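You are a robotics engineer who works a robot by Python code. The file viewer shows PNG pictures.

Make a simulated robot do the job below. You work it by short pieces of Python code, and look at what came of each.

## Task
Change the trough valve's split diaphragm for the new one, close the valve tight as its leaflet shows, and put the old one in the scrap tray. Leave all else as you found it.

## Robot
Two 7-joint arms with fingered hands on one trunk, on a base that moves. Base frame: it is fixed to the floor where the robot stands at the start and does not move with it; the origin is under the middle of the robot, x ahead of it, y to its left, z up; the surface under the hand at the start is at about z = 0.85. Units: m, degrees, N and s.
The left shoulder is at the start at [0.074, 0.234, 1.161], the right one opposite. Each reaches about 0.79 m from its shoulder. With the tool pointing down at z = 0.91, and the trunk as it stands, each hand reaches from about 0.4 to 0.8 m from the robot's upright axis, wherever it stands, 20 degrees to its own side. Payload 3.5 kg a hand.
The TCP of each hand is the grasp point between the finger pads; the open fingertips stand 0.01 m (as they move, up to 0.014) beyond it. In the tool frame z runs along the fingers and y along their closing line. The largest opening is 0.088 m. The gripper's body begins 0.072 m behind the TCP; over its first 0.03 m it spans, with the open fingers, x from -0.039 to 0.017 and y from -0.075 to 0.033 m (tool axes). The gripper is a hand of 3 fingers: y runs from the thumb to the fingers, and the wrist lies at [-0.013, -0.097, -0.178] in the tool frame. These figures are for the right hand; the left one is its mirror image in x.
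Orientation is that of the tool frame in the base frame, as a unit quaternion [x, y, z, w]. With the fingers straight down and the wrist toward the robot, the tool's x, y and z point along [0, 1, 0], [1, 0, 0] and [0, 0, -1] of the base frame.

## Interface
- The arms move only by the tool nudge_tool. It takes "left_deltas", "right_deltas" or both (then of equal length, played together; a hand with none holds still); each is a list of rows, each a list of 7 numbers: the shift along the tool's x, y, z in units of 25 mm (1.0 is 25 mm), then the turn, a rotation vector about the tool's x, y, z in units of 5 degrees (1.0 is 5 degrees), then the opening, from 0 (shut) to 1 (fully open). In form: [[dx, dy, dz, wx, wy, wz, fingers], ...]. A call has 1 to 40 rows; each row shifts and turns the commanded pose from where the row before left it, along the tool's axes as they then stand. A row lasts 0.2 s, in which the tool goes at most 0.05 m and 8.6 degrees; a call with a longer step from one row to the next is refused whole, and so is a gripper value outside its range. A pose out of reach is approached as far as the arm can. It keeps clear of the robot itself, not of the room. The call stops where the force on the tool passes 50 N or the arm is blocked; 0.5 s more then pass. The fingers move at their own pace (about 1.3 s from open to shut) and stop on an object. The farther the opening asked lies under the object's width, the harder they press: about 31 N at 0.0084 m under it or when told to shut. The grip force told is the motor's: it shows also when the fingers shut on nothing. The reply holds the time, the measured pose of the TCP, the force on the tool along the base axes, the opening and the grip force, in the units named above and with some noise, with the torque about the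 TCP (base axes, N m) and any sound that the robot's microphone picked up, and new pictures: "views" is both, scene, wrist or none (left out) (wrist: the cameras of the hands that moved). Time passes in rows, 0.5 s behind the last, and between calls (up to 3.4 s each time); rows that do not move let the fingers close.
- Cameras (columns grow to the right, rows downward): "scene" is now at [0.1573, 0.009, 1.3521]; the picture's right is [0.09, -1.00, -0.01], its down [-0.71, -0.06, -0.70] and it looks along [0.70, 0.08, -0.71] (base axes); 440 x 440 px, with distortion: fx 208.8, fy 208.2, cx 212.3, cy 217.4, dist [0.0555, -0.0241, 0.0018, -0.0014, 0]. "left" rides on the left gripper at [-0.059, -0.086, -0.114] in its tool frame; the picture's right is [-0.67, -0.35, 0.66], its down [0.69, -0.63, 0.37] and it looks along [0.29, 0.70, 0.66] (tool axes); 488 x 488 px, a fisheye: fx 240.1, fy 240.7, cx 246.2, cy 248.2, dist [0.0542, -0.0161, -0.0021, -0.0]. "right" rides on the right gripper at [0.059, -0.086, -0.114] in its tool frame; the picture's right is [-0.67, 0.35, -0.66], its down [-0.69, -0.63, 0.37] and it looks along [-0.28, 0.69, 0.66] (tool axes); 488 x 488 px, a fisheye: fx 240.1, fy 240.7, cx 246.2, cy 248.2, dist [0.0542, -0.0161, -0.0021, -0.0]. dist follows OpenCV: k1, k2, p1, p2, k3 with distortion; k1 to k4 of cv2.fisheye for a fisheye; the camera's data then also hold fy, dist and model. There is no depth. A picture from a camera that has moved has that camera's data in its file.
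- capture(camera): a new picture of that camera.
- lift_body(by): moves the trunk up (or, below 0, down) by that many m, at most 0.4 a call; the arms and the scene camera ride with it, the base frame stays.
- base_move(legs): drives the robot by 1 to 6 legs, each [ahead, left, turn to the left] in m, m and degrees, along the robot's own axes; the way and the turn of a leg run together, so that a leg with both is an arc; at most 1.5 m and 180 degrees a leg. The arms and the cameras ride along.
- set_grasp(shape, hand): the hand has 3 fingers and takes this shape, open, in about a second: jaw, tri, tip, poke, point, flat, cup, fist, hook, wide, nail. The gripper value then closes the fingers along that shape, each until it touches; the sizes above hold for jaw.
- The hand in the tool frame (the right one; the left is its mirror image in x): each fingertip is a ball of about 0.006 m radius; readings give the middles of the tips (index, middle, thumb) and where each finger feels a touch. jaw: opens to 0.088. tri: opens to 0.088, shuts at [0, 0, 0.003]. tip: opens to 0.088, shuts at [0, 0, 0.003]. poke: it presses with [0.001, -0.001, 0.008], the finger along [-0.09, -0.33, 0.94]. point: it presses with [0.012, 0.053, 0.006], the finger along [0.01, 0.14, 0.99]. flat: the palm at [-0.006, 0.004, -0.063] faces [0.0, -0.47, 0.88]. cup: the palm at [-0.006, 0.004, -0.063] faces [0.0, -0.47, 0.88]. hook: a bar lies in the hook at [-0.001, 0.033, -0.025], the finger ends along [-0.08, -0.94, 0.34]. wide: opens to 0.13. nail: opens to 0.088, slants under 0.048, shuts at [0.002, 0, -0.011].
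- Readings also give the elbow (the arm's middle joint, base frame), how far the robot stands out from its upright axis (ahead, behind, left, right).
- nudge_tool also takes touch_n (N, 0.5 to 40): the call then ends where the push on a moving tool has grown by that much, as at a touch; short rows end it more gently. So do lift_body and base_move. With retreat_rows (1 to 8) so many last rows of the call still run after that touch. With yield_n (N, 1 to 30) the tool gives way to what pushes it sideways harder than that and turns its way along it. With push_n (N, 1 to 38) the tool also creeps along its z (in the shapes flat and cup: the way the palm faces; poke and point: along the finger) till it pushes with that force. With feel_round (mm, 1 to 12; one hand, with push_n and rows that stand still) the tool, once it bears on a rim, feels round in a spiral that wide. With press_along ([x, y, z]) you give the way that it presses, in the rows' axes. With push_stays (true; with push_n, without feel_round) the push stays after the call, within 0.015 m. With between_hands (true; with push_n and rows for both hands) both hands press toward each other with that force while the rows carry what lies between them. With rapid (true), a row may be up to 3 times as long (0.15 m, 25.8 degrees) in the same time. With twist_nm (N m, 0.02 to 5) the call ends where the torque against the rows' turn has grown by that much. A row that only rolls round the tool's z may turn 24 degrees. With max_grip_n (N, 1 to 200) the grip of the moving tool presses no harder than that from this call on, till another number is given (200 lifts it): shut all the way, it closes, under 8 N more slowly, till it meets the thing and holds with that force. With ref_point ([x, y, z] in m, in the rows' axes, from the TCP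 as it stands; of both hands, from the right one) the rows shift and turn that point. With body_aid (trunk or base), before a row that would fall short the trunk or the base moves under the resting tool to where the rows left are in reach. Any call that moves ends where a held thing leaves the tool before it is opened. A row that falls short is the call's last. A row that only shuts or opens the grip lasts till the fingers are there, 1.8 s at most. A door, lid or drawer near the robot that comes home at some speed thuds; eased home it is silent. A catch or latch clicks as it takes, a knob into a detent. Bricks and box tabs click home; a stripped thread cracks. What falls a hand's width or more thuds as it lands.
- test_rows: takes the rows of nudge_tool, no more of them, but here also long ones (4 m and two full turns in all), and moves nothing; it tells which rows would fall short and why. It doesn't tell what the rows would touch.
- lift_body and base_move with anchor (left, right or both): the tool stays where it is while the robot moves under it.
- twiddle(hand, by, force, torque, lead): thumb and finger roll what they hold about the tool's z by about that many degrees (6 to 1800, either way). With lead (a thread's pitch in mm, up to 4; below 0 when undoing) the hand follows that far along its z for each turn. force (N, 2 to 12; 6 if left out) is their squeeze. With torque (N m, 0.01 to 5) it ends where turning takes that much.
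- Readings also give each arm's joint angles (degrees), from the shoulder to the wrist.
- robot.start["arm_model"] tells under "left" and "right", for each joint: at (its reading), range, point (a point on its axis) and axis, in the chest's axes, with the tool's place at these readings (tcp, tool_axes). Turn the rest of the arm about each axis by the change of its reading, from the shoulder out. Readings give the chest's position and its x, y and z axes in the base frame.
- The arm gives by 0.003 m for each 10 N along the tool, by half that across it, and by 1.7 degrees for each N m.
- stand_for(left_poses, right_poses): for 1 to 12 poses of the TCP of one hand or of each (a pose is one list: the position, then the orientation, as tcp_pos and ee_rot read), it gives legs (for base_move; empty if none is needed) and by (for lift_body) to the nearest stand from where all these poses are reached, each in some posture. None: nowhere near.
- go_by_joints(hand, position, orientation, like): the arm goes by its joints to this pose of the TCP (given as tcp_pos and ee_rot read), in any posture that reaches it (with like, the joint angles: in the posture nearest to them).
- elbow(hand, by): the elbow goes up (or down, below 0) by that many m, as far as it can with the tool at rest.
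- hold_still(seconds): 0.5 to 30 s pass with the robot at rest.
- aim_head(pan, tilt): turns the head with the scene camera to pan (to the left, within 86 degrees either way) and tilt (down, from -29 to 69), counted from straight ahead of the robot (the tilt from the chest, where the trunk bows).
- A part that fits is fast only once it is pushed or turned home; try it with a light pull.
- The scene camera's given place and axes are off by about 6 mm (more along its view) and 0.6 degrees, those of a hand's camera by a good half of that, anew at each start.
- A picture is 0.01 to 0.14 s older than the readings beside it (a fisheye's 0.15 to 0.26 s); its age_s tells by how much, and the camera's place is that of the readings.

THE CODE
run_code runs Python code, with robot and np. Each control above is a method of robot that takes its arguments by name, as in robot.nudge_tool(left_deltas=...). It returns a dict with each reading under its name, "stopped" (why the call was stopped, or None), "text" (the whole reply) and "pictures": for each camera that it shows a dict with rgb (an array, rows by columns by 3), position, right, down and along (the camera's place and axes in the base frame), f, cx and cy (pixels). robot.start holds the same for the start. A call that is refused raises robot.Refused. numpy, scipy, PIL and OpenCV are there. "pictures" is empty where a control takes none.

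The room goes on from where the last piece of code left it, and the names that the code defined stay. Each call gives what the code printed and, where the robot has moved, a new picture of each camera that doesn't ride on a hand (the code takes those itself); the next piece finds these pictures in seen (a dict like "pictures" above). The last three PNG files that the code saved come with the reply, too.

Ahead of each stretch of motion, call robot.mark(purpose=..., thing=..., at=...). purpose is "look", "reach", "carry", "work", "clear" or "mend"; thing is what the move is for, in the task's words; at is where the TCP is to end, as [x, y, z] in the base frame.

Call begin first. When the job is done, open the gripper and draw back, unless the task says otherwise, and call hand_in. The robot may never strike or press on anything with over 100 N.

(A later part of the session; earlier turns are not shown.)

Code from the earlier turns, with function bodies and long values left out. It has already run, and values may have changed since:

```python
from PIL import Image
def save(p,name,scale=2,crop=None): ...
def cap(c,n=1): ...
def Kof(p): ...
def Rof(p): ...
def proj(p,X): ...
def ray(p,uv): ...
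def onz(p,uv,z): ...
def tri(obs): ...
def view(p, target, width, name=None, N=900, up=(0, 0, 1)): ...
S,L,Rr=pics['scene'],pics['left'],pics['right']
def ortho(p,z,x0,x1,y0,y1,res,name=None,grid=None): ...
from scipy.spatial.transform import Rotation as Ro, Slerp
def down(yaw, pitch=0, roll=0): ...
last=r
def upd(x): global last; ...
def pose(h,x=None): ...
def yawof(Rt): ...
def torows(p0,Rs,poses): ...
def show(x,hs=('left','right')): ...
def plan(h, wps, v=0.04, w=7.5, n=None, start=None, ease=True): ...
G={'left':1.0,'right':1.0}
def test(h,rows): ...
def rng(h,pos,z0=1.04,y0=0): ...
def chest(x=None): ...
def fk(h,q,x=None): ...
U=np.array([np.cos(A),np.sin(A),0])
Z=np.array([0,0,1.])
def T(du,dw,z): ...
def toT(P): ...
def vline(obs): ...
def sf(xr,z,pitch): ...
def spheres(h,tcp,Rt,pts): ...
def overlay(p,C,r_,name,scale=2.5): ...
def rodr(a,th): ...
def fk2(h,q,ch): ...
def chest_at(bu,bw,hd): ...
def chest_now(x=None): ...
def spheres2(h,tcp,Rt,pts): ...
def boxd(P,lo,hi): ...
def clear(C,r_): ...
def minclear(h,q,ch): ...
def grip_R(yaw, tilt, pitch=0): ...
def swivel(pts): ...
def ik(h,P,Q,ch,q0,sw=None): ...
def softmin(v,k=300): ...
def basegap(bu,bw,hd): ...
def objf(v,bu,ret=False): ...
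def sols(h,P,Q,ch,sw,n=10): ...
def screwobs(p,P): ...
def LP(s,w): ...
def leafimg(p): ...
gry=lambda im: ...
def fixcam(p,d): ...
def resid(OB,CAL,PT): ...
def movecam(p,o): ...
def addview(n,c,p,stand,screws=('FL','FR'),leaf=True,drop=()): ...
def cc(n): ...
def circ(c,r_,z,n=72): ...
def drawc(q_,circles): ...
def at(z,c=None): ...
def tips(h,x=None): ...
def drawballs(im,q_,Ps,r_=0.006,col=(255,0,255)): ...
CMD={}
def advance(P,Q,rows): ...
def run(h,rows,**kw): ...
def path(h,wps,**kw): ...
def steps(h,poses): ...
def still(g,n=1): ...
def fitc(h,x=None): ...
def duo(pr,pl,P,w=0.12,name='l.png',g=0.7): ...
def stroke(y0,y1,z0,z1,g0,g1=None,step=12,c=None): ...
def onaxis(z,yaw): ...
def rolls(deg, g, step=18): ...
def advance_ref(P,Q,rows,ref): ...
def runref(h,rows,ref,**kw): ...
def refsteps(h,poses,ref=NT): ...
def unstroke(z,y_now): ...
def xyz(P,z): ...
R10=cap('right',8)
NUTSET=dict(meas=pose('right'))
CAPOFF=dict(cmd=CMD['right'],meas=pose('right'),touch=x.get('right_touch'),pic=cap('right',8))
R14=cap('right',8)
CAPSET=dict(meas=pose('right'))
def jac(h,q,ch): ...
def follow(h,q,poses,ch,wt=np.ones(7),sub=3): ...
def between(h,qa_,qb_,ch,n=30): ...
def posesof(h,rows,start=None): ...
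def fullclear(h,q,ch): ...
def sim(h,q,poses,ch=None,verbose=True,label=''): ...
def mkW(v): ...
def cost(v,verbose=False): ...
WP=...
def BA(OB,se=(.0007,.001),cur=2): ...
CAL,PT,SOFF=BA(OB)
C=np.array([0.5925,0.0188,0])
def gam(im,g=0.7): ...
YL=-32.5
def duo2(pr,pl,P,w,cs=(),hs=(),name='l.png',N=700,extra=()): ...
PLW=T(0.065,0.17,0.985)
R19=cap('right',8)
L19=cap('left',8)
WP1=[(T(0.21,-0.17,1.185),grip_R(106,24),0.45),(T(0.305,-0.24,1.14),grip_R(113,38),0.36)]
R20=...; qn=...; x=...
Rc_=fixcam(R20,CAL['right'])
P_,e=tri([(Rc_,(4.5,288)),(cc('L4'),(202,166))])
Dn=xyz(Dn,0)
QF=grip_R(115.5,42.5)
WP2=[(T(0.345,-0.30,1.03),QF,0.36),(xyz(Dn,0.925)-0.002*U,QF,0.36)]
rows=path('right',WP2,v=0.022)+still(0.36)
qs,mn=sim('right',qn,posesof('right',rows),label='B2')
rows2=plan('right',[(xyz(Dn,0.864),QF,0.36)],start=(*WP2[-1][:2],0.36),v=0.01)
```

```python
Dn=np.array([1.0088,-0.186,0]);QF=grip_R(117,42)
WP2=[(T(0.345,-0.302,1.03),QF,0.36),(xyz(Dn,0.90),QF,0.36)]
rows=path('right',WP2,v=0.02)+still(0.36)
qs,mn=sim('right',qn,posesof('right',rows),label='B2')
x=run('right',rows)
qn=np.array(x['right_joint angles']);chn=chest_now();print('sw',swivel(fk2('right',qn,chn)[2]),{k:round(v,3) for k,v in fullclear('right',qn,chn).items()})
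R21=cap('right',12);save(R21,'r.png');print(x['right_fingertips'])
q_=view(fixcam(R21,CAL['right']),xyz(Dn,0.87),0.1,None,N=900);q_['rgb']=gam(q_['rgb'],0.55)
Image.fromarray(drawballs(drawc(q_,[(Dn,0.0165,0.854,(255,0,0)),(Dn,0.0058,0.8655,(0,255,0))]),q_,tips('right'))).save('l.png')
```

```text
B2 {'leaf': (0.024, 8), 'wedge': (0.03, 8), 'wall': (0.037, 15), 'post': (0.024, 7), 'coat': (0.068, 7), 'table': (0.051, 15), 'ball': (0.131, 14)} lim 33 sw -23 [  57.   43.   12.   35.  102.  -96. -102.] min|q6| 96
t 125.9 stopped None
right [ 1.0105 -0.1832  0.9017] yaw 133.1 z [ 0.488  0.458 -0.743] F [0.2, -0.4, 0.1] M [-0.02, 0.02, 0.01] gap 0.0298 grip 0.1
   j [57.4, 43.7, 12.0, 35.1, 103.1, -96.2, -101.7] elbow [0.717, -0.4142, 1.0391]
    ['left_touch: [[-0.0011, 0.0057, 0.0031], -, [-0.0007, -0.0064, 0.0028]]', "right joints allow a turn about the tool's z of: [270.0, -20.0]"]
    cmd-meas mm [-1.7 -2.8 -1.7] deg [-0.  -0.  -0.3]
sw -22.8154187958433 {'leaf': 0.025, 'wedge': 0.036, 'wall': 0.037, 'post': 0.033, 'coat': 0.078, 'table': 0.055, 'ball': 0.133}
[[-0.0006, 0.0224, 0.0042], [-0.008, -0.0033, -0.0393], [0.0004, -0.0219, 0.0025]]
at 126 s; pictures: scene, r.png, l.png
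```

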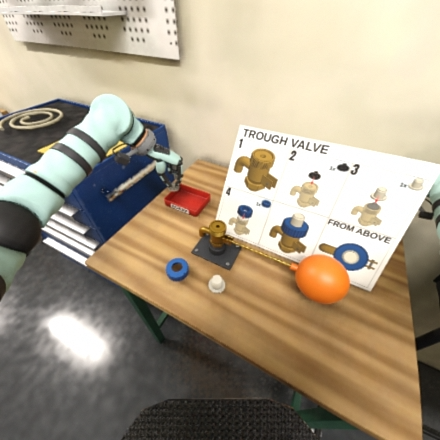

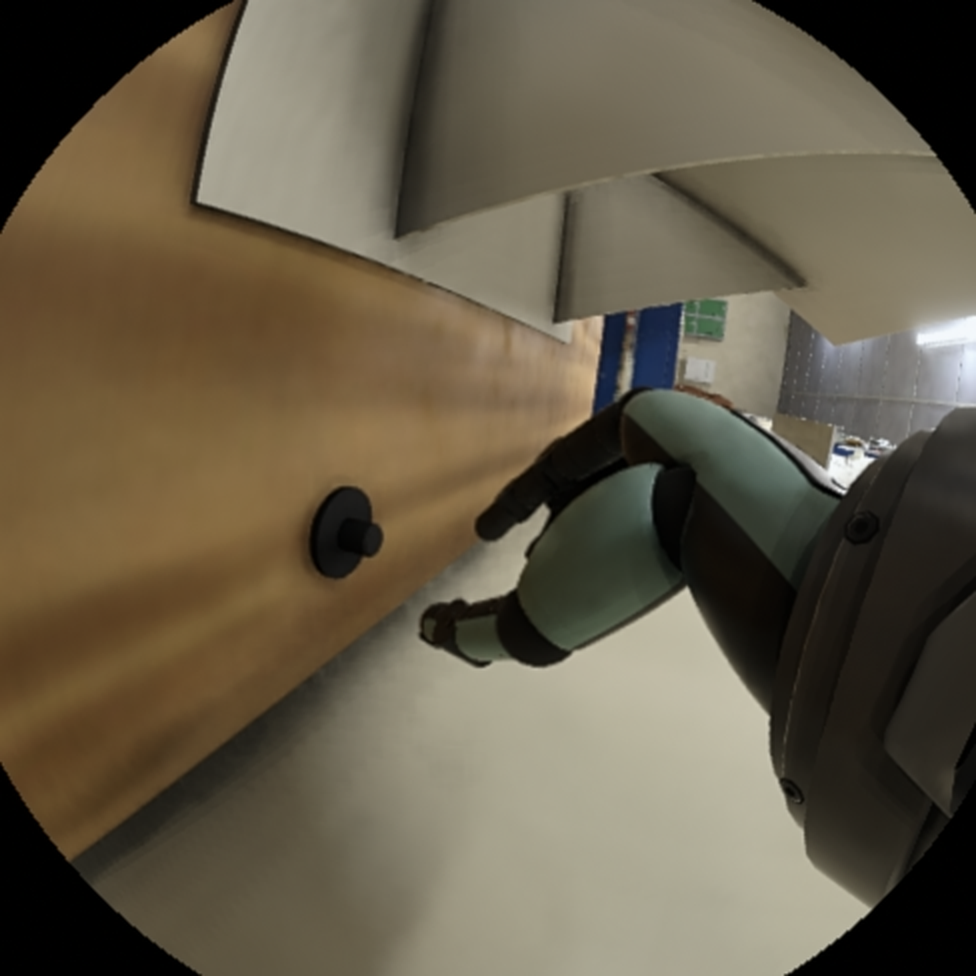

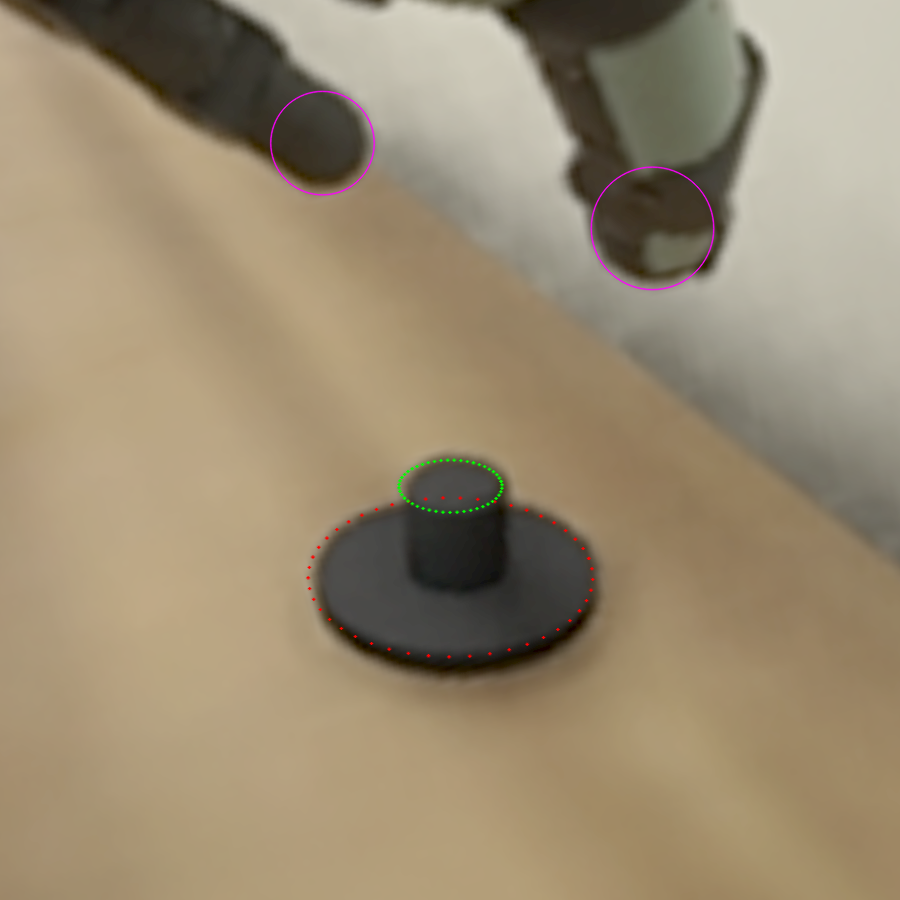

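```python
a=onz(q_,(456,579),0.854);b=onz(q_,(456,483),0.8655);print(a,b)
Dn=xyz((a+b)/2,0)
PIN=np.array([0,0,0.003])
tgt=xyz(Dn,0.862)-QF.apply(PIN);off=CMD['right'][0]-pose('right')[0];print(tgt,off)
P,Q=CMD['right'];P1=tgt+off
rows=steps('right',[(xyz(P1,P1[2]+dz),QF,g) for dz,g in ((0.031,0.34),(0.023,0.32),(0.015,0.3),(0.009,0.3),(0.004,0.3),(0.001,0.3),(0,0.3))])+still(0.3)
x=run('right',rows,touch_n=4);print('err',(pose('right')[0]-tgt)*1e3,tips('right'))
R22=cap('right',12)
q_=view(fixcam(R22,CAL['right']),xyz(Dn,0.862),0.07,None,N=900);q_['rgb']=gam(q_['rgb'],0.55)
Image.fromarray(drawballs(drawc(q_,[(Dn,0.0165,0.854,(255,0,0)),(Dn,0.0058,0.8655,(0,255,0))]),q_,tips('right'))).save('l.png')
```

```text
[ 1.00919568 -0.18791233  0.854     ] [ 1.00953626 -0.18568186  0.8655    ]
[ 1.00789308 -0.188161    0.86422943] [-0.0017 -0.0028 -0.0017]
t 128.8 stopped None
right [ 1.0056 -0.19    0.8647] yaw 133.2 z [ 0.488  0.457 -0.744] F [-0.8, 0.0, -0.1] M [0.0, 0.0, 0.02] gap 0.0261 grip 0.1
   j [55.1, 42.2, 12.9, 32.7, 102.2, -93.3, -107.2] elbow [0.7116, -0.4153, 1.0266]
    ['left_touch: [[-0.0012, 0.0062, 0.0033], -, [0.0006, -0.0073, 0.0026]]', "right joints allow a turn about the tool's z of: [270.0, -20.0]"]
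    cmd-meas mm [ 0.6 -1.  -2.2] deg [ 0.1  0.  -0.4]
err [-2.29308424 -1.83899991  0.47056552] [[ 0.99409221 -0.17502492  0.8610989 ]
 [ 0.99301028 -0.20626992  0.89928567]
 [ 1.02035893 -0.2028958   0.86243453]]
at 129 s; pictures: scene, l.png
```

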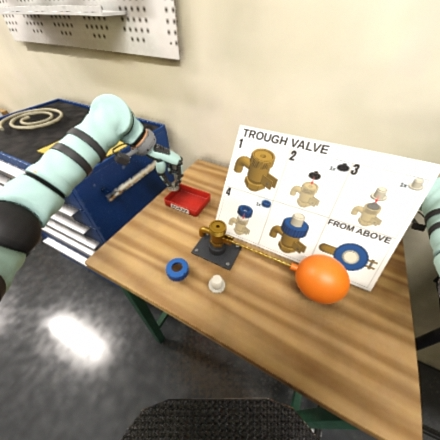

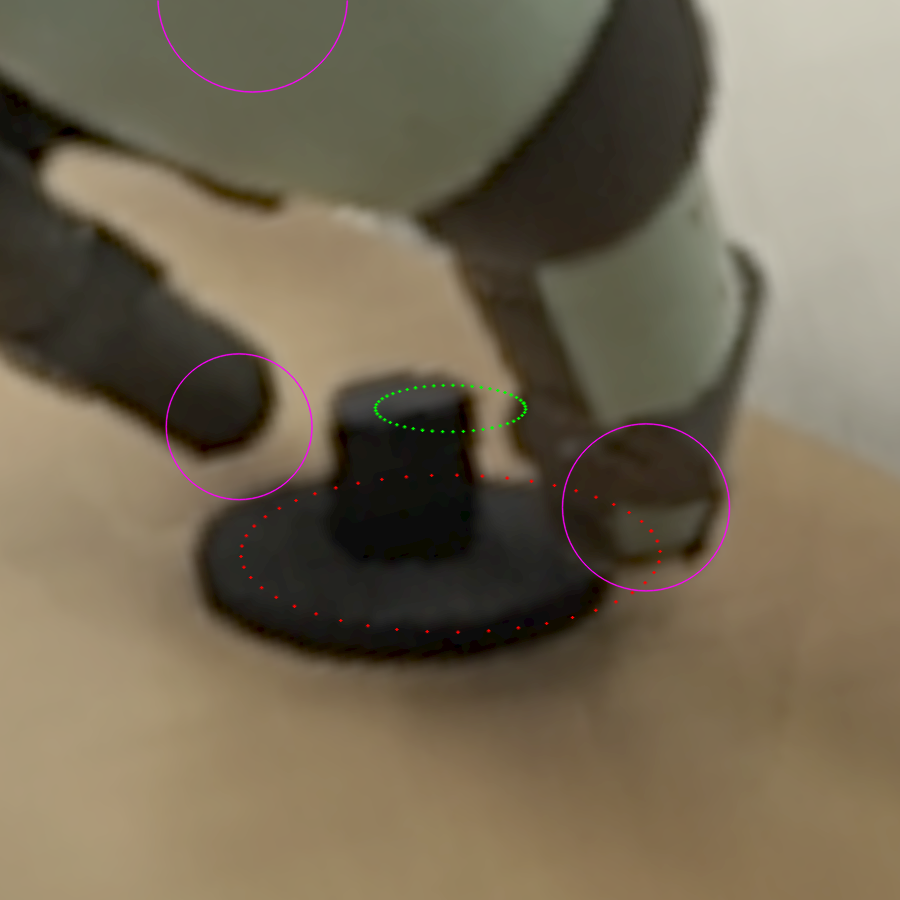

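```python
def mount(p,P,Q): return Q.inv().apply(p['position']-P),Q.inv()*Ro.from_matrix(Rof(p))
for p,PQ in [(Rr,pose('right',robot.start)),(CAPOFF['pic'],CAPOFF['meas']),(R14,CAPSET['meas']),(R10,NUTSET['meas']),(R22,pose('right'))]:
    m=mount(p,*PQ);print(m[0].round(4),np.degrees(m[1].as_rotvec()).round(2))
p=robot.capture(camera='right')['pictures']['right'];print(p['position'],R22['position'],p['age_s'],last['right_fingertips'])
print(last['pictures'].keys())
```

```text
[ 0.059  -0.0872 -0.1142] [-41.55  46.86 130.58]
[ 0.0602 -0.0851 -0.1149] [-41.56  46.88 130.67]
[ 0.0579 -0.0853 -0.1137] [-41.74  46.89 130.62]
[ 0.058  -0.0859 -0.1142] [-41.47  46.92 130.73]
[ 0.0587 -0.0839 -0.1137] [-41.66  46.92 130.94]
[ 0.9758 -0.333   0.9102] [ 0.9758 -0.333   0.9102] 0.213 [[0.001, 0.0188, 0.0039], [-0.008, -0.0033, -0.0393], [0.0001, -0.0195, 0.003]]
dict_keys([])
at 129 s; pictures: none, as the robot has not moved
```

```python
MR=Ro.from_rotvec(np.radians([-41.6,46.89,130.7]))
def rigid(p,P,Q,h='right'):
    q_=dict(p)
    if h=='right': q_['position']=P+Q.apply([0.059,-0.086,-0.114]);Rm=(Q*MR).as_matrix();q_['right'],q_['down'],q_['along']=Rm.T
    return fixcam(q_,CAL[h])
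Rg=rigid(R22,*pose('right'))
qo=q_
def conv(qv,praw,pnew,uv):
    # pixel of a virtual view -> ray of the rigid camera
    return ray(pnew,proj(praw,praw['position']+ray(qv,uv))[0])
raw=fixcam(R22,CAL['right'])
v1=conv(qo,raw,Rg,(404,553));v2=conv(qo,raw,Rg,(403,399));vl=conv(qo,raw,Rg,(198,553))
rngsize=0.0163/np.sin(np.arccos(v1@vl));a=Rg['position']+v1*rngsize
b=Rg['position']+v1*(0.854-Rg['position'][2])/v1[2];c=Rg['position']+v2*(0.8655-Rg['position'][2])/v2[2]
print(a,b,c);tp=tips('right');print((tp[0]+tp[2])/2)
Dk=xyz((a+b+c)/3,0)
q_=view(Rg,xyz(Dk,0.862),0.07,None,N=900);q_['rgb']=gam(q_['rgb'],0.55)
Image.fromarray(drawballs(drawc(q_,[(Dk,0.0163,0.854,(255,0,0)),(Dk,0.0057,0.8655,(0,255,0))]),q_,tips('right'))).save('l.png')
d=Dk-(tp[0]+tp[2])/2;yv=pose('right')[1].apply([0,1,0]);xv=np.cross(yv,Z);print('along closing',d[:2]@yv[:2],'across',d[:2]@xv[:2],xv)
```

```text
[ 1.00685301 -0.18686502  0.85283743] [ 1.00635725 -0.18968299  0.854     ] [ 1.00695077 -0.1861597   0.8655    ]
[ 1.00722557 -0.18896036  0.86176672]
along closing 0.0013599249627580558 across 0.0005840178560273225 [ 0.7289545   0.68456007 -0.        ]
at 129 s; pictures: l.png
```

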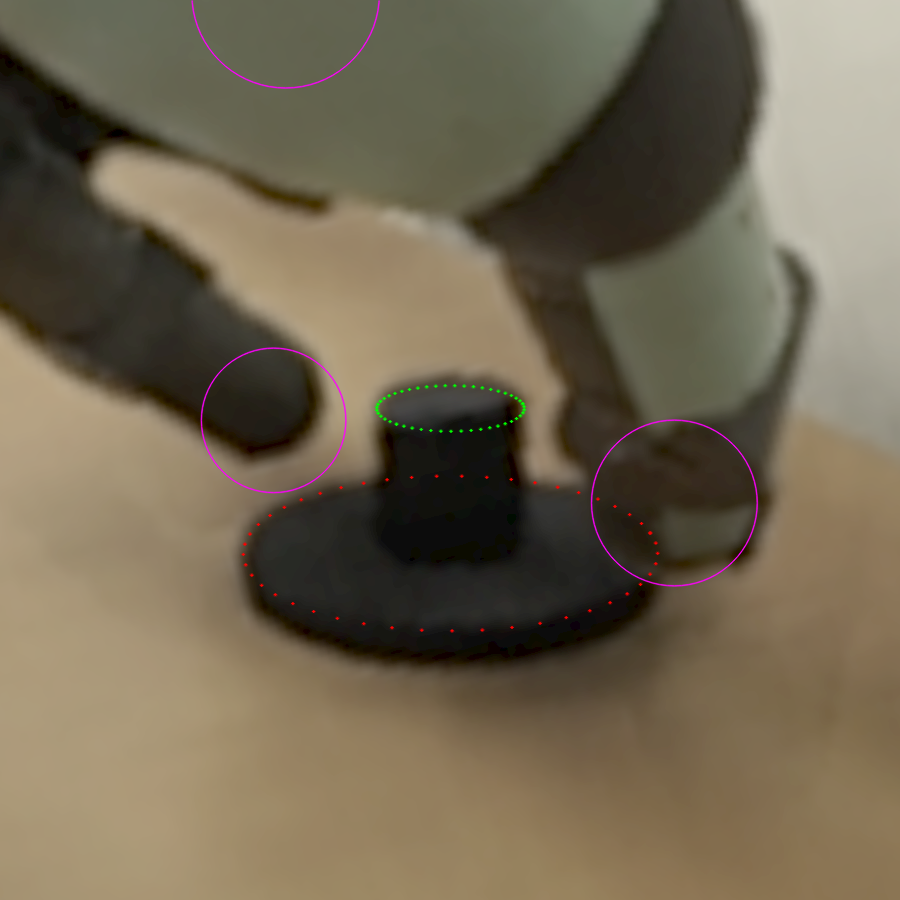

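```python
P,Q=CMD['right'];P1=P+np.array([d[0],d[1],-0.0006])
x=run('right',steps('right',[(P1,Q,0.24)])+still(0.0)+still(0.0,2),max_grip_n=8);print(x['right_fingertips'])
R23=cap('right',12);DGRASP=dict(meas=pose('right'),cmd=CMD['right'],pic=R23)
ok=sum(1 for t in x.get('right_touch',[]) if t is not None and len(t)==3)>=2 if x.get('right_touch') else False
print(x.get('right_touch'),ok)
def tview(p,PQ,P,w,N=800):
    q_=view(rigid(p,*PQ),P,w,None,N=N);q_['rgb']=gam(q_['rgb'],0.55);return q_
pin=lambda: pose('right')[0]+pose('right')[1].apply(PIN)
qa_=tview(R23,pose('right'),pin(),0.07)
Image.fromarray(drawballs(drawc(qa_,[(pin(),0.0163,0.854,(255,0,0))]),qa_,tips('right'))).save('l.png')
```

```text
t 130.6 stopped None
right [ 1.0056 -0.1891  0.866 ] yaw 133.2 z [ 0.488  0.457 -0.744] F [0.2, 0.1, 0.9] M [-0.03, -0.02, 0.02] gap 0.0086 grip 7.5
   j [55.0, 42.2, 12.9, 33.0, 102.2, -93.3, -107.0] elbow [0.7135, -0.4155, 1.0269]
    ['left_mean force: [0.3, -0.1, -0.03]', 'left_touch: [[-0.001, 0.0048, 0.0029], -, [0.0, -0.0071, 0.0014]]', 'right_mean force: [-0.04, 0.42, 0.22]', 'right_touch: [[0.0007, 0.0043, 0.003], -, [-0.0002, -0.0068, 0.002]]', "right joints allow a turn about the tool's z of: [270.0, -20.0]"]
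    cmd-meas mm [ 0.1 -0.5 -4.1] deg [ 0.1  0.  -0.4]
[[0.0011, 0.0086, 0.0027], [-0.0064, -0.0024, -0.0451], [0.001, -0.0118, 0.0016]]
[[0.0007, 0.0043, 0.003], None, [-0.0002, -0.0068, 0.002]] True
at 131 s; pictures: scene, l.png
```

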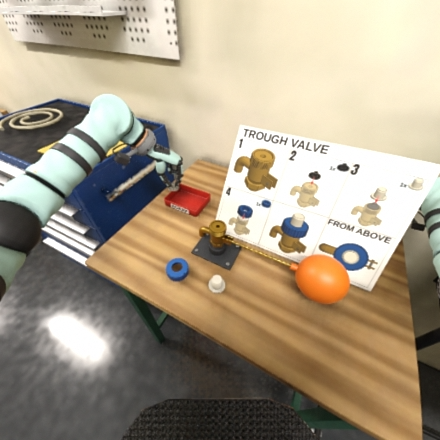

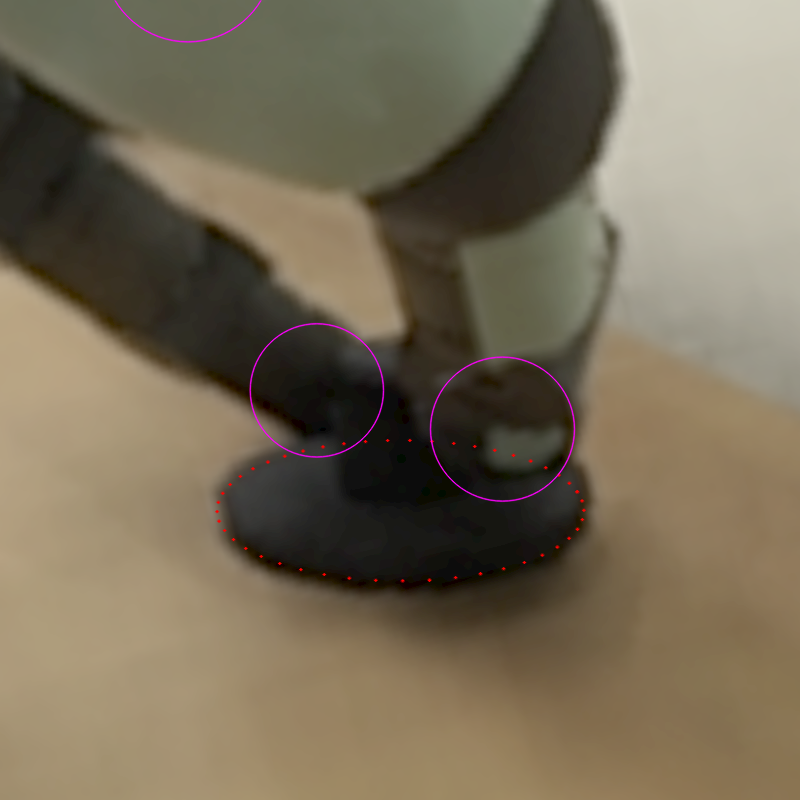

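```python
robot.mark(purpose='carry',thing='new diaphragm',at=list(at(0.965)))
P,Q=CMD['right']
x=run('right',steps('right',[(P+[0,0,dz],Q,0) for dz in (0.003,0.009,0.017,0.027,0.036)])+still(0))
R24=cap('right',12);PQ24=pose('right')
qb_=tview(R24,PQ24,pin(),0.07);Image.fromarray(np.hstack([qa_['rgb'],qb_['rgb']])).save('l.png')
qn=np.array(x['right_joint angles']);chn=chest_now()
WB=[(T(0.345,-0.302,1.03),QF,0),(T(0.305,-0.24,1.15),grip_R(113,38),0),(T(0.21,-0.16,1.19),grip_R(106,32),0),(T(0.08,-0.06,1.15),grip_R(95,30),0)]
rowsR=path('right',WB,v=0.03);qs,mn=sim('right',qn,posesof('right',rowsR),label='back');print(len(rowsR),toT(fk2('right',qs[-1],chn)[2][3]))
for yw in (70,90,110):
  for sw in (None,-75,-88):
    q_=qs[-1] if sw is None else ik('right',*WB[-1][:2],chn,qs[-1],sw)[0]
    Qv=grip_R(yw,42);rw=plan('right',[(at(1.03),Qv,0),(at(0.966),Qv,0)],start=WB[-1],v=0.03)
    sim('right',q_,posesof('right',rw,WB[-1][:2]),label='%s %s'%(yw,sw))
```

```text
t 132.0 stopped None
right [ 1.0056 -0.1873  0.9022] yaw 133.2 z [ 0.488  0.457 -0.744] F [0.2, -0.2, 0.1] M [0.02, 0.02, -0.01] gap 0.0086 grip 8.5
   j [54.6, 43.6, 12.6, 39.9, 103.7, -96.9, -99.1] elbow [0.7151, -0.4227, 1.0258]
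    ['left_touch: [[-0.0007, 0.0045, 0.0032], -, [-0.0001, -0.0068, 0.0016]]', 'right_touch: [[0.0015, 0.0033, 0.0032], -, [-0.0004, -0.0067, 0.0019]]', "right joints allow a turn about the tool's z of: [270.0, -150.0]"]
    cmd-meas mm [ 0.1 -2.3 -4.3] deg [ 0.1  0.  -0.4]
back {'leaf': (0.025, 3), 'wedge': (0.029, 3), 'wall': (0.041, 0), 'post': (0.022, 3), 'coat': (0.066, 3), 'table': (0.057, 0), 'ball': (0.133, 0)} lim 37 sw -57 [  80.   44.  -28.  106.  100. -112.   24.] min|q6| 97
21 [ 0.0351 -0.384   1.1277]
70 None {'leaf': (0.089, 8), 'wedge': (0.089, 8), 'wall': (0.316, 0), 'post': (0.1, 0), 'coat': (0.131, 0), 'table': (0.117, 8), 'ball': (0.06, 8)} lim 30 sw -74 [  78.   27.  -65.  112.   65. -125.   73.] min|q6| 112
70 -75 {'leaf': (0.089, 8), 'wedge': (0.089, 8), 'wall': (0.316, 0), 'post': (0.064, 0), 'coat': (0.112, 0), 'table': (0.117, 8), 'ball': (0.119, 8)} lim 29 sw -90 [  90.   31.  -78.  112.   69. -115.   81.] min|q6| 93
70 -88 {'leaf': (0.089, 8), 'wedge': (0.089, 8), 'wall': (0.316, 0), 'post': (0.05, 0), 'coat': (0.094, 0), 'table': (0.117, 8), 'ball': (0.159, 8)} lim 29 sw -103 [ 100.   32.  -88.  112.   71. -106.   85.] min|q6| 80
90 None {'leaf': (0.088, 8), 'wedge': (0.088, 8), 'wall': (0.316, 0), 'post': (0.099, 0), 'coat': (0.13, 0), 'table': (0.112, 8), 'ball': (0.037, 8)} lim 25 sw -63 [  65.   30.  -54.  118.   54. -104.   39.] min|q6| 104
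90 -75 {'leaf': (0.088, 8), 'wedge': (0.088, 8), 'wall': (0.316, 0), 'post': (0.063, 0), 'coat': (0.111, 0), 'table': (0.117, 8), 'ball': (0.089, 8)} lim 25 sw -80 [ 78.  38. -67. 119.  56. -96.  49.] min|q6| 93
90 -88 {'leaf': (0.088, 8), 'wedge': (0.088, 8), 'wall': (0.316, 0), 'post': (0.049, 0), 'coat': (0.093, 0), 'table': (0.117, 8), 'ball': (0.124, 8)} lim 24 sw -93 [ 89.  41. -79. 119.  56. -89.  56.] min|q6| 79
110 None {'leaf': (0.085, 7), 'wedge': (0.085, 7), 'wall': (0.316, 0), 'post': (0.099, 0), 'coat': (0.13, 0), 'table': (0.069, 8), 'ball': (0.027, 8)} lim 24 sw -51 [ 54.  30. -40. 119.  59. -89.   3.] min|q6| 89
110 -75 {'leaf': (0.088, 8), 'wedge': (0.087, 8), 'wall': (0.316, 0), 'post': (0.062, 0), 'coat': (0.11, 0), 'table': (0.117, 8), 'ball': (0.071, 8)} lim 24 sw -70 [ 66.  41. -55. 119.  58. -77.  13.] min|q6| 77
110 -88 {'leaf': (0.089, 8), 'wedge': (0.089, 8), 'wall': (0.316, 0), 'post': (0.048, 0), 'coat': (0.092, 0), 'table': (0.117, 8), 'ball': (0.103, 8)} lim 23 sw -85 [ 78.  47. -68. 120.  55. -67.  22.] min|q6| 67
at 132 s; pictures: scene, l.png
```

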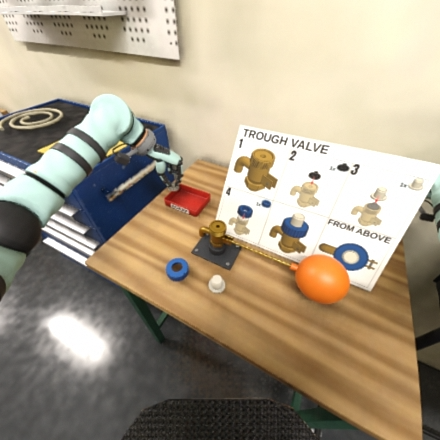

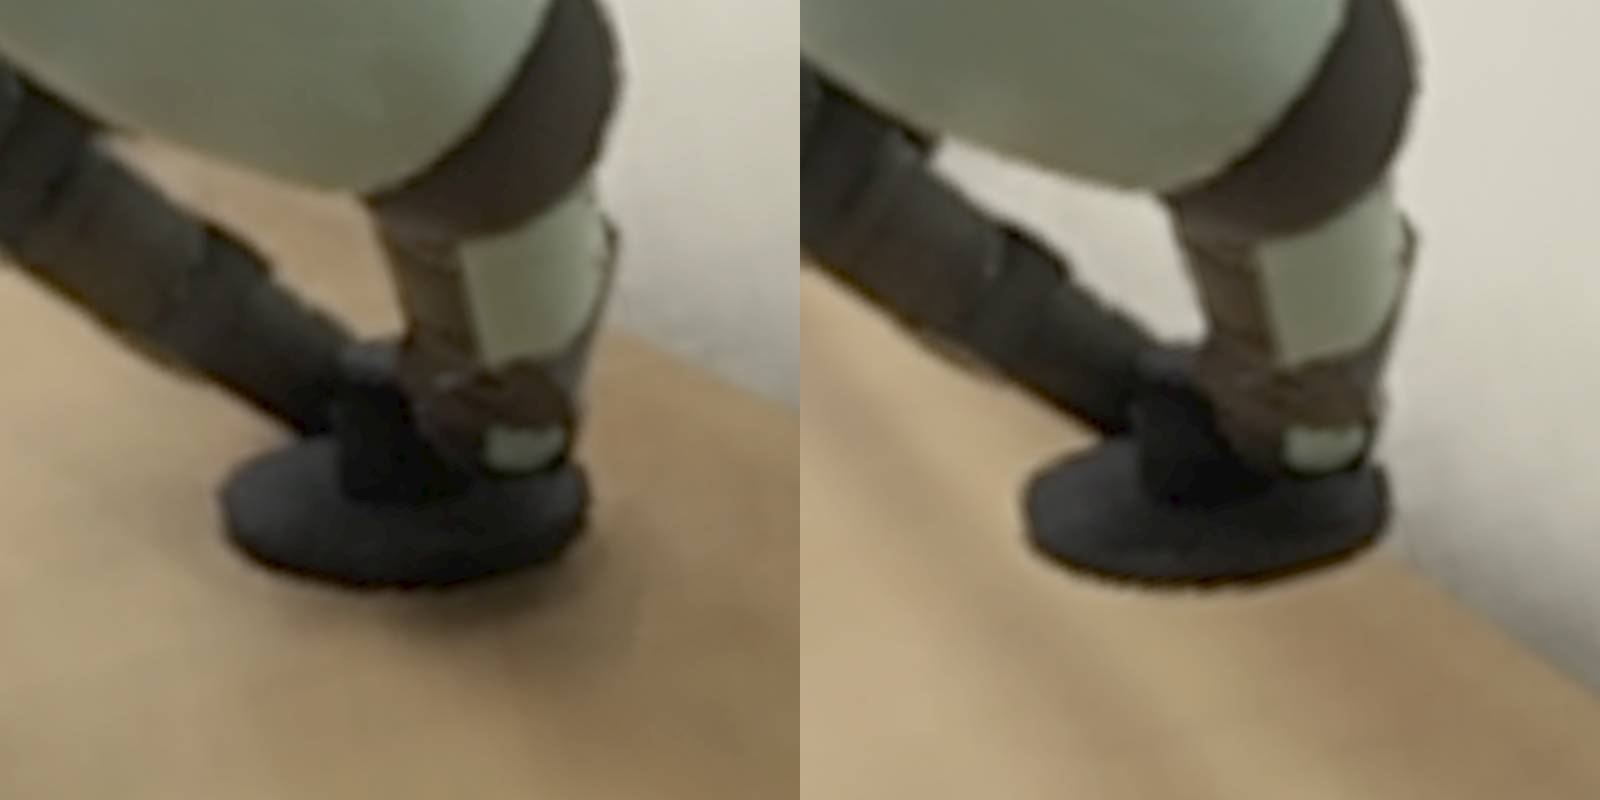

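```python
QV=grip_R(70,42)
def tcp_for(pinpos,Q): return np.array(pinpos)-Q.apply(PIN)
WB=[(T(0.345,-0.302,1.03),QF,0),(T(0.308,-0.243,1.15),grip_R(113,40),0),(T(0.21,-0.16,1.185),grip_R(104,40),0),(T(0.08,-0.055,1.14),grip_R(86,42),0),(at(1.04),grip_R(72,42),0),(tcp_for(at(0.985),QV),QV,0)]
rowsR=path('right',WB,v=0.03)+still(0);qs,mn=sim('right',qn,posesof('right',rowsR),label='back');print(len(rowsR));test('right',rowsR)
if min(v[0] for k,v in mn.items())>0.018:
    x=run('right',rowsR)
    qn=np.array(x['right_joint angles']);chn=chest_now();print('sw',swivel(fk2('right',qn,chn)[2]),{k:round(v,3) for k,v in fullclear('right',qn,chn).items()})
    R25=cap('right',12);L25=cap('left',12);PQ25=pose('right')
    qr_=tview(R25,PQ25,at(0.965),0.07);ql_=view(fixcam(L25,CAL['left']),at(0.965),0.07,None,N=800);ql_['rgb']=gam(ql_['rgb'],0.55)
    Image.fromarray(np.hstack([qr_['rgb'],ql_['rgb']])).save('l.png')
```

```text
back {'leaf': (0.025, 3), 'wedge': (0.029, 3), 'wall': (0.041, 0), 'post': (0.022, 3), 'coat': (0.066, 3), 'table': (0.057, 0), 'ball': (0.053, 27)} lim 29 sw -70 [  76.   25.  -60.  112.   67. -130.   72.] min|q6| 97
29
every row is in reach
right fingertips at the last pose, as now bent (base frame): [[0.592, 0.028, 0.985], [0.562, 0.02, 1.029], [0.59, 0.008, 0.987]]
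t 138.5 stopped None
right [0.5906 0.0167 0.9888] yaw 86.0 z [ 0.673 -0.046 -0.738] F [0.6, 0.0, -0.4] M [0.02, 0.01, 0.0] gap 0.0085 grip 8.0
   j [76.5, 25.5, -59.6, 113.7, 68.5, -132.1, 73.2] elbow [0.6686, -0.2673, 1.0619]
    ['left_touch: [[-0.0009, 0.005, 0.0032], -, [0.0005, -0.0066, 0.0023]]', 'right_touch: [[0.0008, 0.0047, 0.0026], -, [0.0014, -0.0064, 0.0024]]', "right joints allow a turn about the tool's z of: [90.0, -140.0]"]
    cmd-meas mm [-0.1  2.2 -1.6] deg [-0.1  0.5 -0.2]
sw -69.73534844730018 {'leaf': 0.105, 'wedge': 0.105, 'wall': 0.352, 'post': 0.185, 'coat': 0.138, 'table': 0.143, 'ball': 0.055}
at 139 s; pictures: scene, l.png
```

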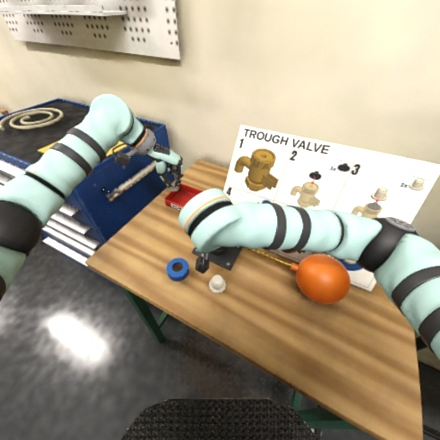

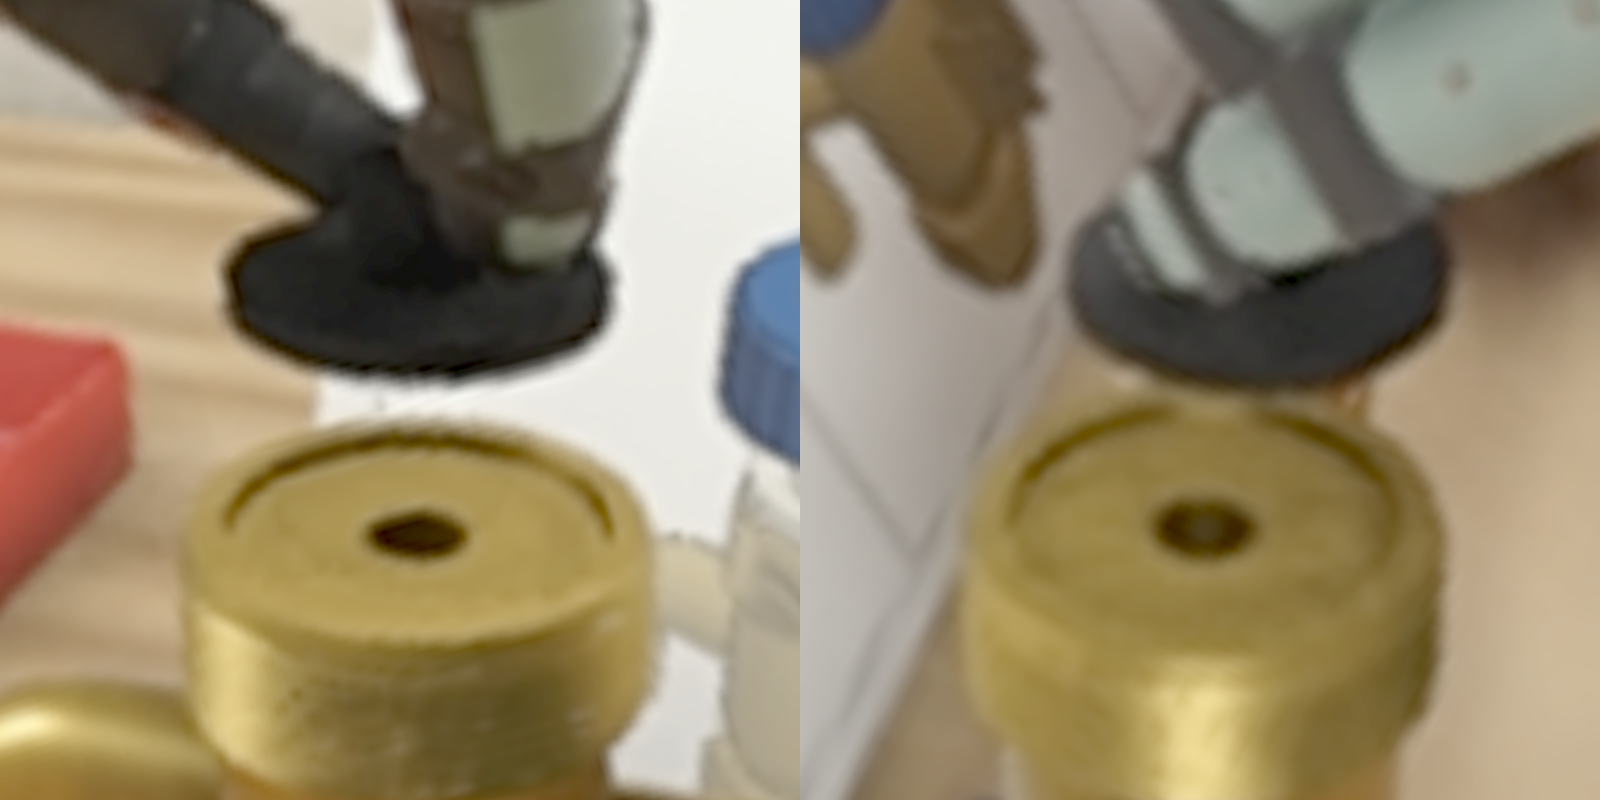

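```python
Pd,e1=tri([(qr_,(418.5,297)),(ql_,(461,275))]);Ph,e2=tri([(qr_,(419.5,535)),(ql_,(406,527))]);print(Pd,e1,Ph,e2,(Ph-Pd)*1e3)
dd=Ph-Pd
P,Q=CMD['right'];P1=P+[dd[0],dd[1],dd[2]+0.0075]
x=run('right',steps('right',[(P+(P1-P)*np.array([a,a,b]),Q,0) for a,b in ((0.35,0.2),(0.75,0.55),(1,0.85),(1,1))])+still(0,2))
def pair(P=None,w=0.06):
    global qr_,ql_,Rp,Lp
    P=at(0.957) if P is None else P
    Rp=cap('right',12);Lp=cap('left',12)
    qr_=tview(Rp,pose('right'),P,w);ql_=view(fixcam(Lp,CAL['left']),P,w,None,N=800);ql_['rgb']=gam(ql_['rgb'],0.55)
    Image.fromarray(np.hstack([qr_['rgb'],ql_['rgb']])).save('l.png')
pair()
```

```text
[0.58885262 0.01467068 0.97679583] [0.0001, 0.0001] [0.59296109 0.01748993 0.95095927] [0.0007, 0.0007] [  4.10846805   2.81925232 -25.83655268]
t 139.8 stopped None
right [0.5953 0.0217 0.9694] yaw 86.2 z [ 0.671 -0.042 -0.74 ] F [-0.9, 0.1, 0.1] M [0.03, 0.02, 0.05] gap 0.0086 grip 8.2
   j [75.1, 25.5, -61.7, 111.8, 63.4, -127.1, 70.7] elbow [0.6671, -0.2737, 1.0523]
    ['left_mean force: [0.39, -0.16, -0.13]', 'left_touch: [[-0.0017, 0.0049, 0.0027], -, [0.0006, -0.0074, 0.0026]]', 'right_mean force: [0.05, 0.19, -0.17]', 'right_touch: [[0.0017, 0.0049, 0.0027], -, [-0.0002, -0.0078, 0.0024]]', "right joints allow a turn about the tool's z of: [90.0, -140.0]"]
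    cmd-meas mm [-0.7  0.1 -0.5] deg [-0.2  0.2 -0.4]
at 140 s; pictures: scene, l.png
```

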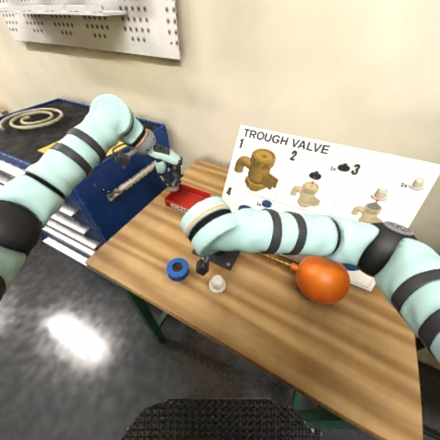

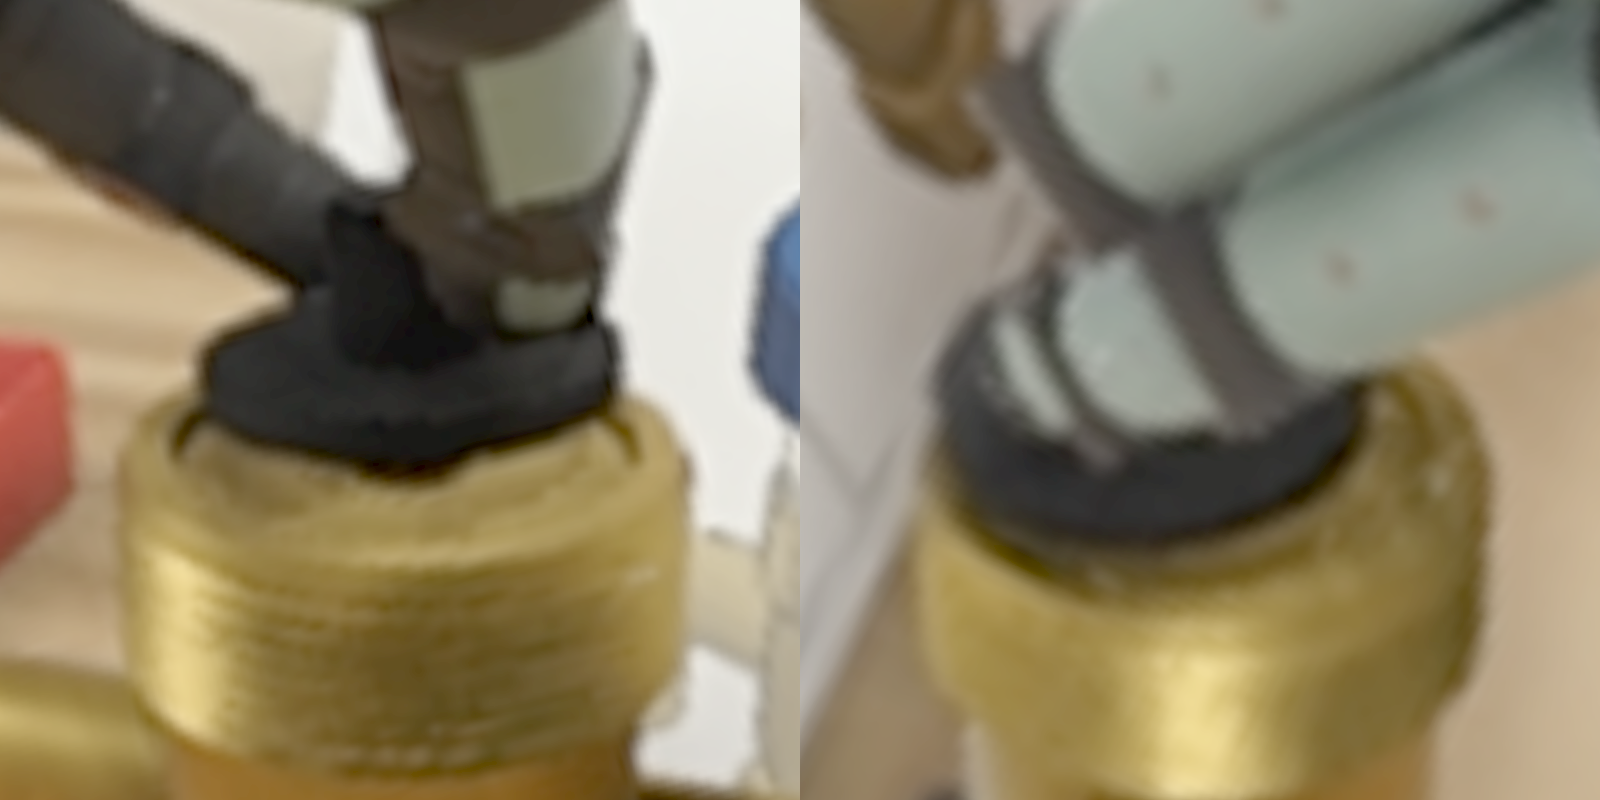

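```python
old=(qr_['rgb'].copy(),ql_['rgb'].copy());print(Lp['position'],Rp['position'],Lp['age_s'],Rp['age_s'],L25['position'],R25['position'],L25['age_s'],R25['age_s'])
x=upd(robot.hold_still(seconds=1.0));show(x);print(x['chest position'],x['robot x, y, heading'])
pair();print(Lp['position'],Rp['position'])
```

```text
[0.4961 0.1954 1.0992] [ 0.4677 -0.0539  1.0133] 0.258 0.223 [0.4961 0.1954 1.0992] [ 0.4644 -0.0593  1.0331] 0.241 0.239
t 140.8 stopped None
left [0.6019 0.1983 0.985 ] yaw -32.6 z [ 0.    -0.004 -1.   ] F [-0.2, -0.5, -0.9] M [-0.03, -0.02, 0.05] gap 0.0072 grip 6.4
   j [78.8, 35.1, -37.6, 55.7, 118.5, -96.5, -17.8] elbow [0.2645, 0.1576, 1.1031]
right [0.5953 0.0217 0.9695] yaw 86.2 z [ 0.671 -0.042 -0.74 ] F [-0.1, -0.9, -0.3] M [0.01, 0.03, -0.03] gap 0.0086 grip 8.5
   j [75.1, 25.5, -61.7, 111.8, 63.5, -127.1, 70.7] elbow [0.6671, -0.2737, 1.0523]
[0.235, -0.3106, 1.1451] [0.2229, -0.3238, 43.8]
[0.4961 0.1954 1.0992] [ 0.4677 -0.0539  1.0135]
at 141 s; pictures: scene, l.png
```

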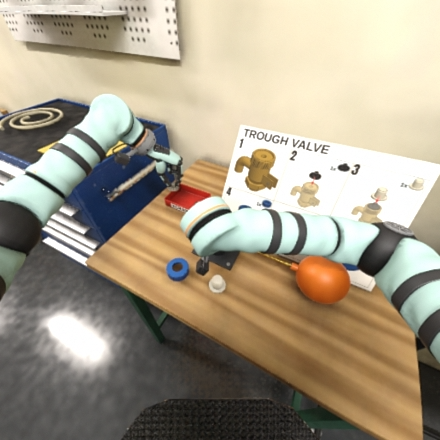

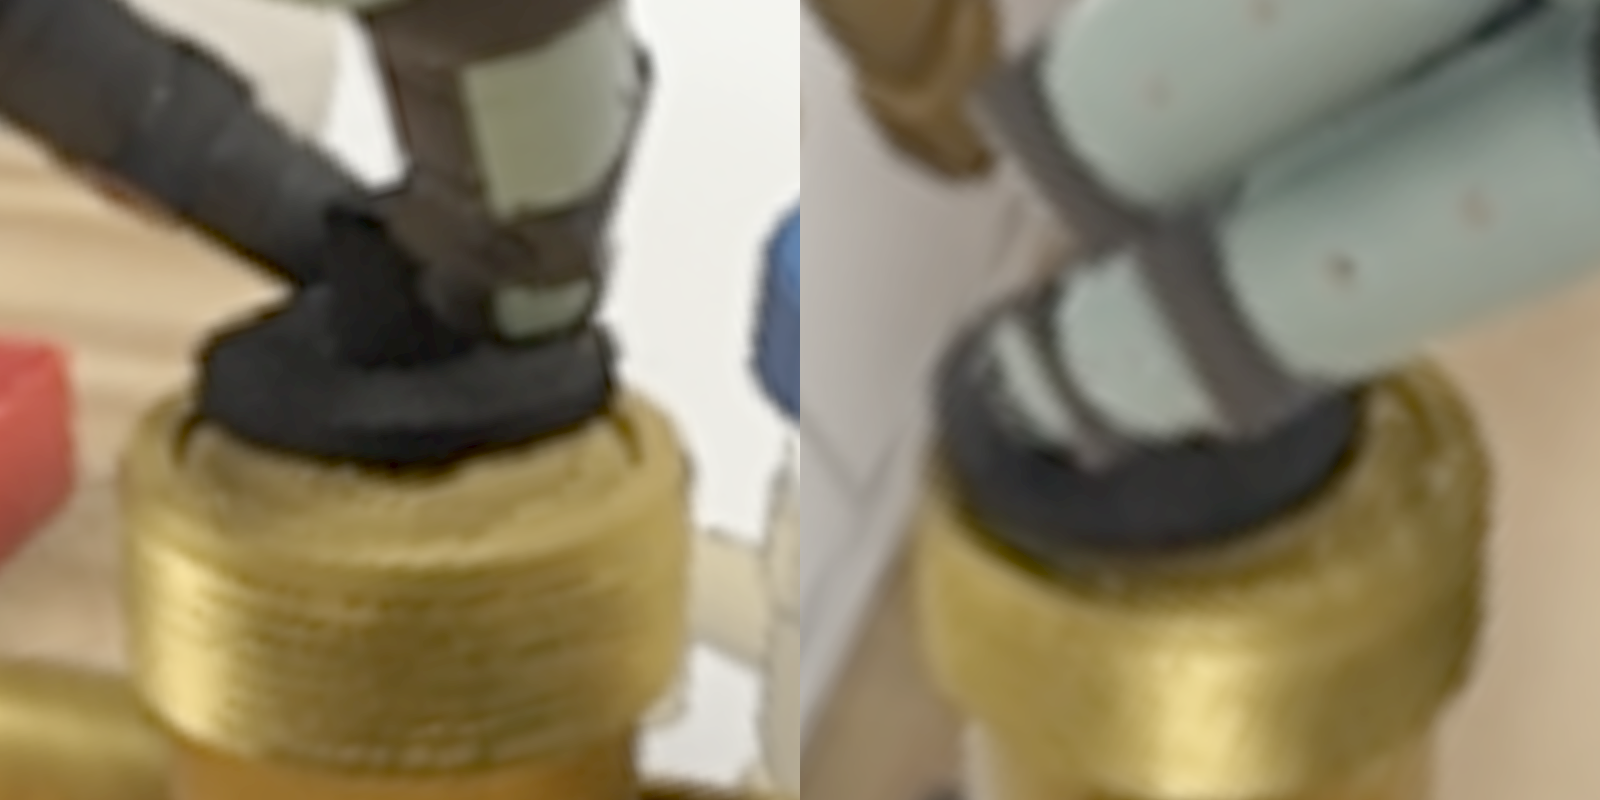

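```python
def offs(dr,dl,br,bl):
    # horizontal offset body-disc from picture columns only, height from rows
    a,e1=vline([(qr_,dr),(ql_,dl)]);b,e2=vline([(qr_,br),(ql_,bl)])
    za=tri([(qr_,dr),(ql_,dl)])[0][2];zb=tri([(qr_,br),(ql_,bl)])[0][2]
    print('disc',a.round(4),round(za,4),'body',b.round(4),round(zb,4));return b-a
dd=offs((405,378),(351,412),(405,475),(406,485));print(dd*1e3)
P,Q=CMD['right'];P1=P+dd*0.9+[0,0,-0.002]
x=run('right',steps('right',[(P+(P1-P)*a,Q,0) for a in (0.35,0.75,1)])+still(0,2))
pair()
```

```text
disc [0.5958 0.0205 0.    ] 0.9567 body [0.5923 0.0182 0.    ] 0.9501
[-3.49201055 -2.25808405  0.        ]
t 142.0 stopped None
right [0.5899 0.0199 0.9669] yaw 86.1 z [ 0.674 -0.044 -0.738] F [-1.0, -0.7, -0.2] M [-0.04, 0.01, 0.0] gap 0.0086 grip 8.2
   j [74.6, 25.2, -62.0, 112.5, 63.5, -128.1, 71.6] elbow [0.669, -0.2753, 1.0508]
    ['left_mean force: [-0.03, 0.2, 0.52]', 'left_touch: [[-0.0009, 0.0054, 0.0033], -, [-0.0004, -0.007, 0.0032]]', 'right_mean force: [-0.19, -0.46, -0.45]', 'right_touch: [[0.001, 0.005, 0.0029], -, [0.0011, -0.0072, 0.0012]]', "right joints allow a turn about the tool's z of: [90.0, -150.0]"]
    cmd-meas mm [ 1.6 -0.2 -0. ] deg [-0.1  0.5 -0.3]
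at 142 s; pictures: scene, l.png
```

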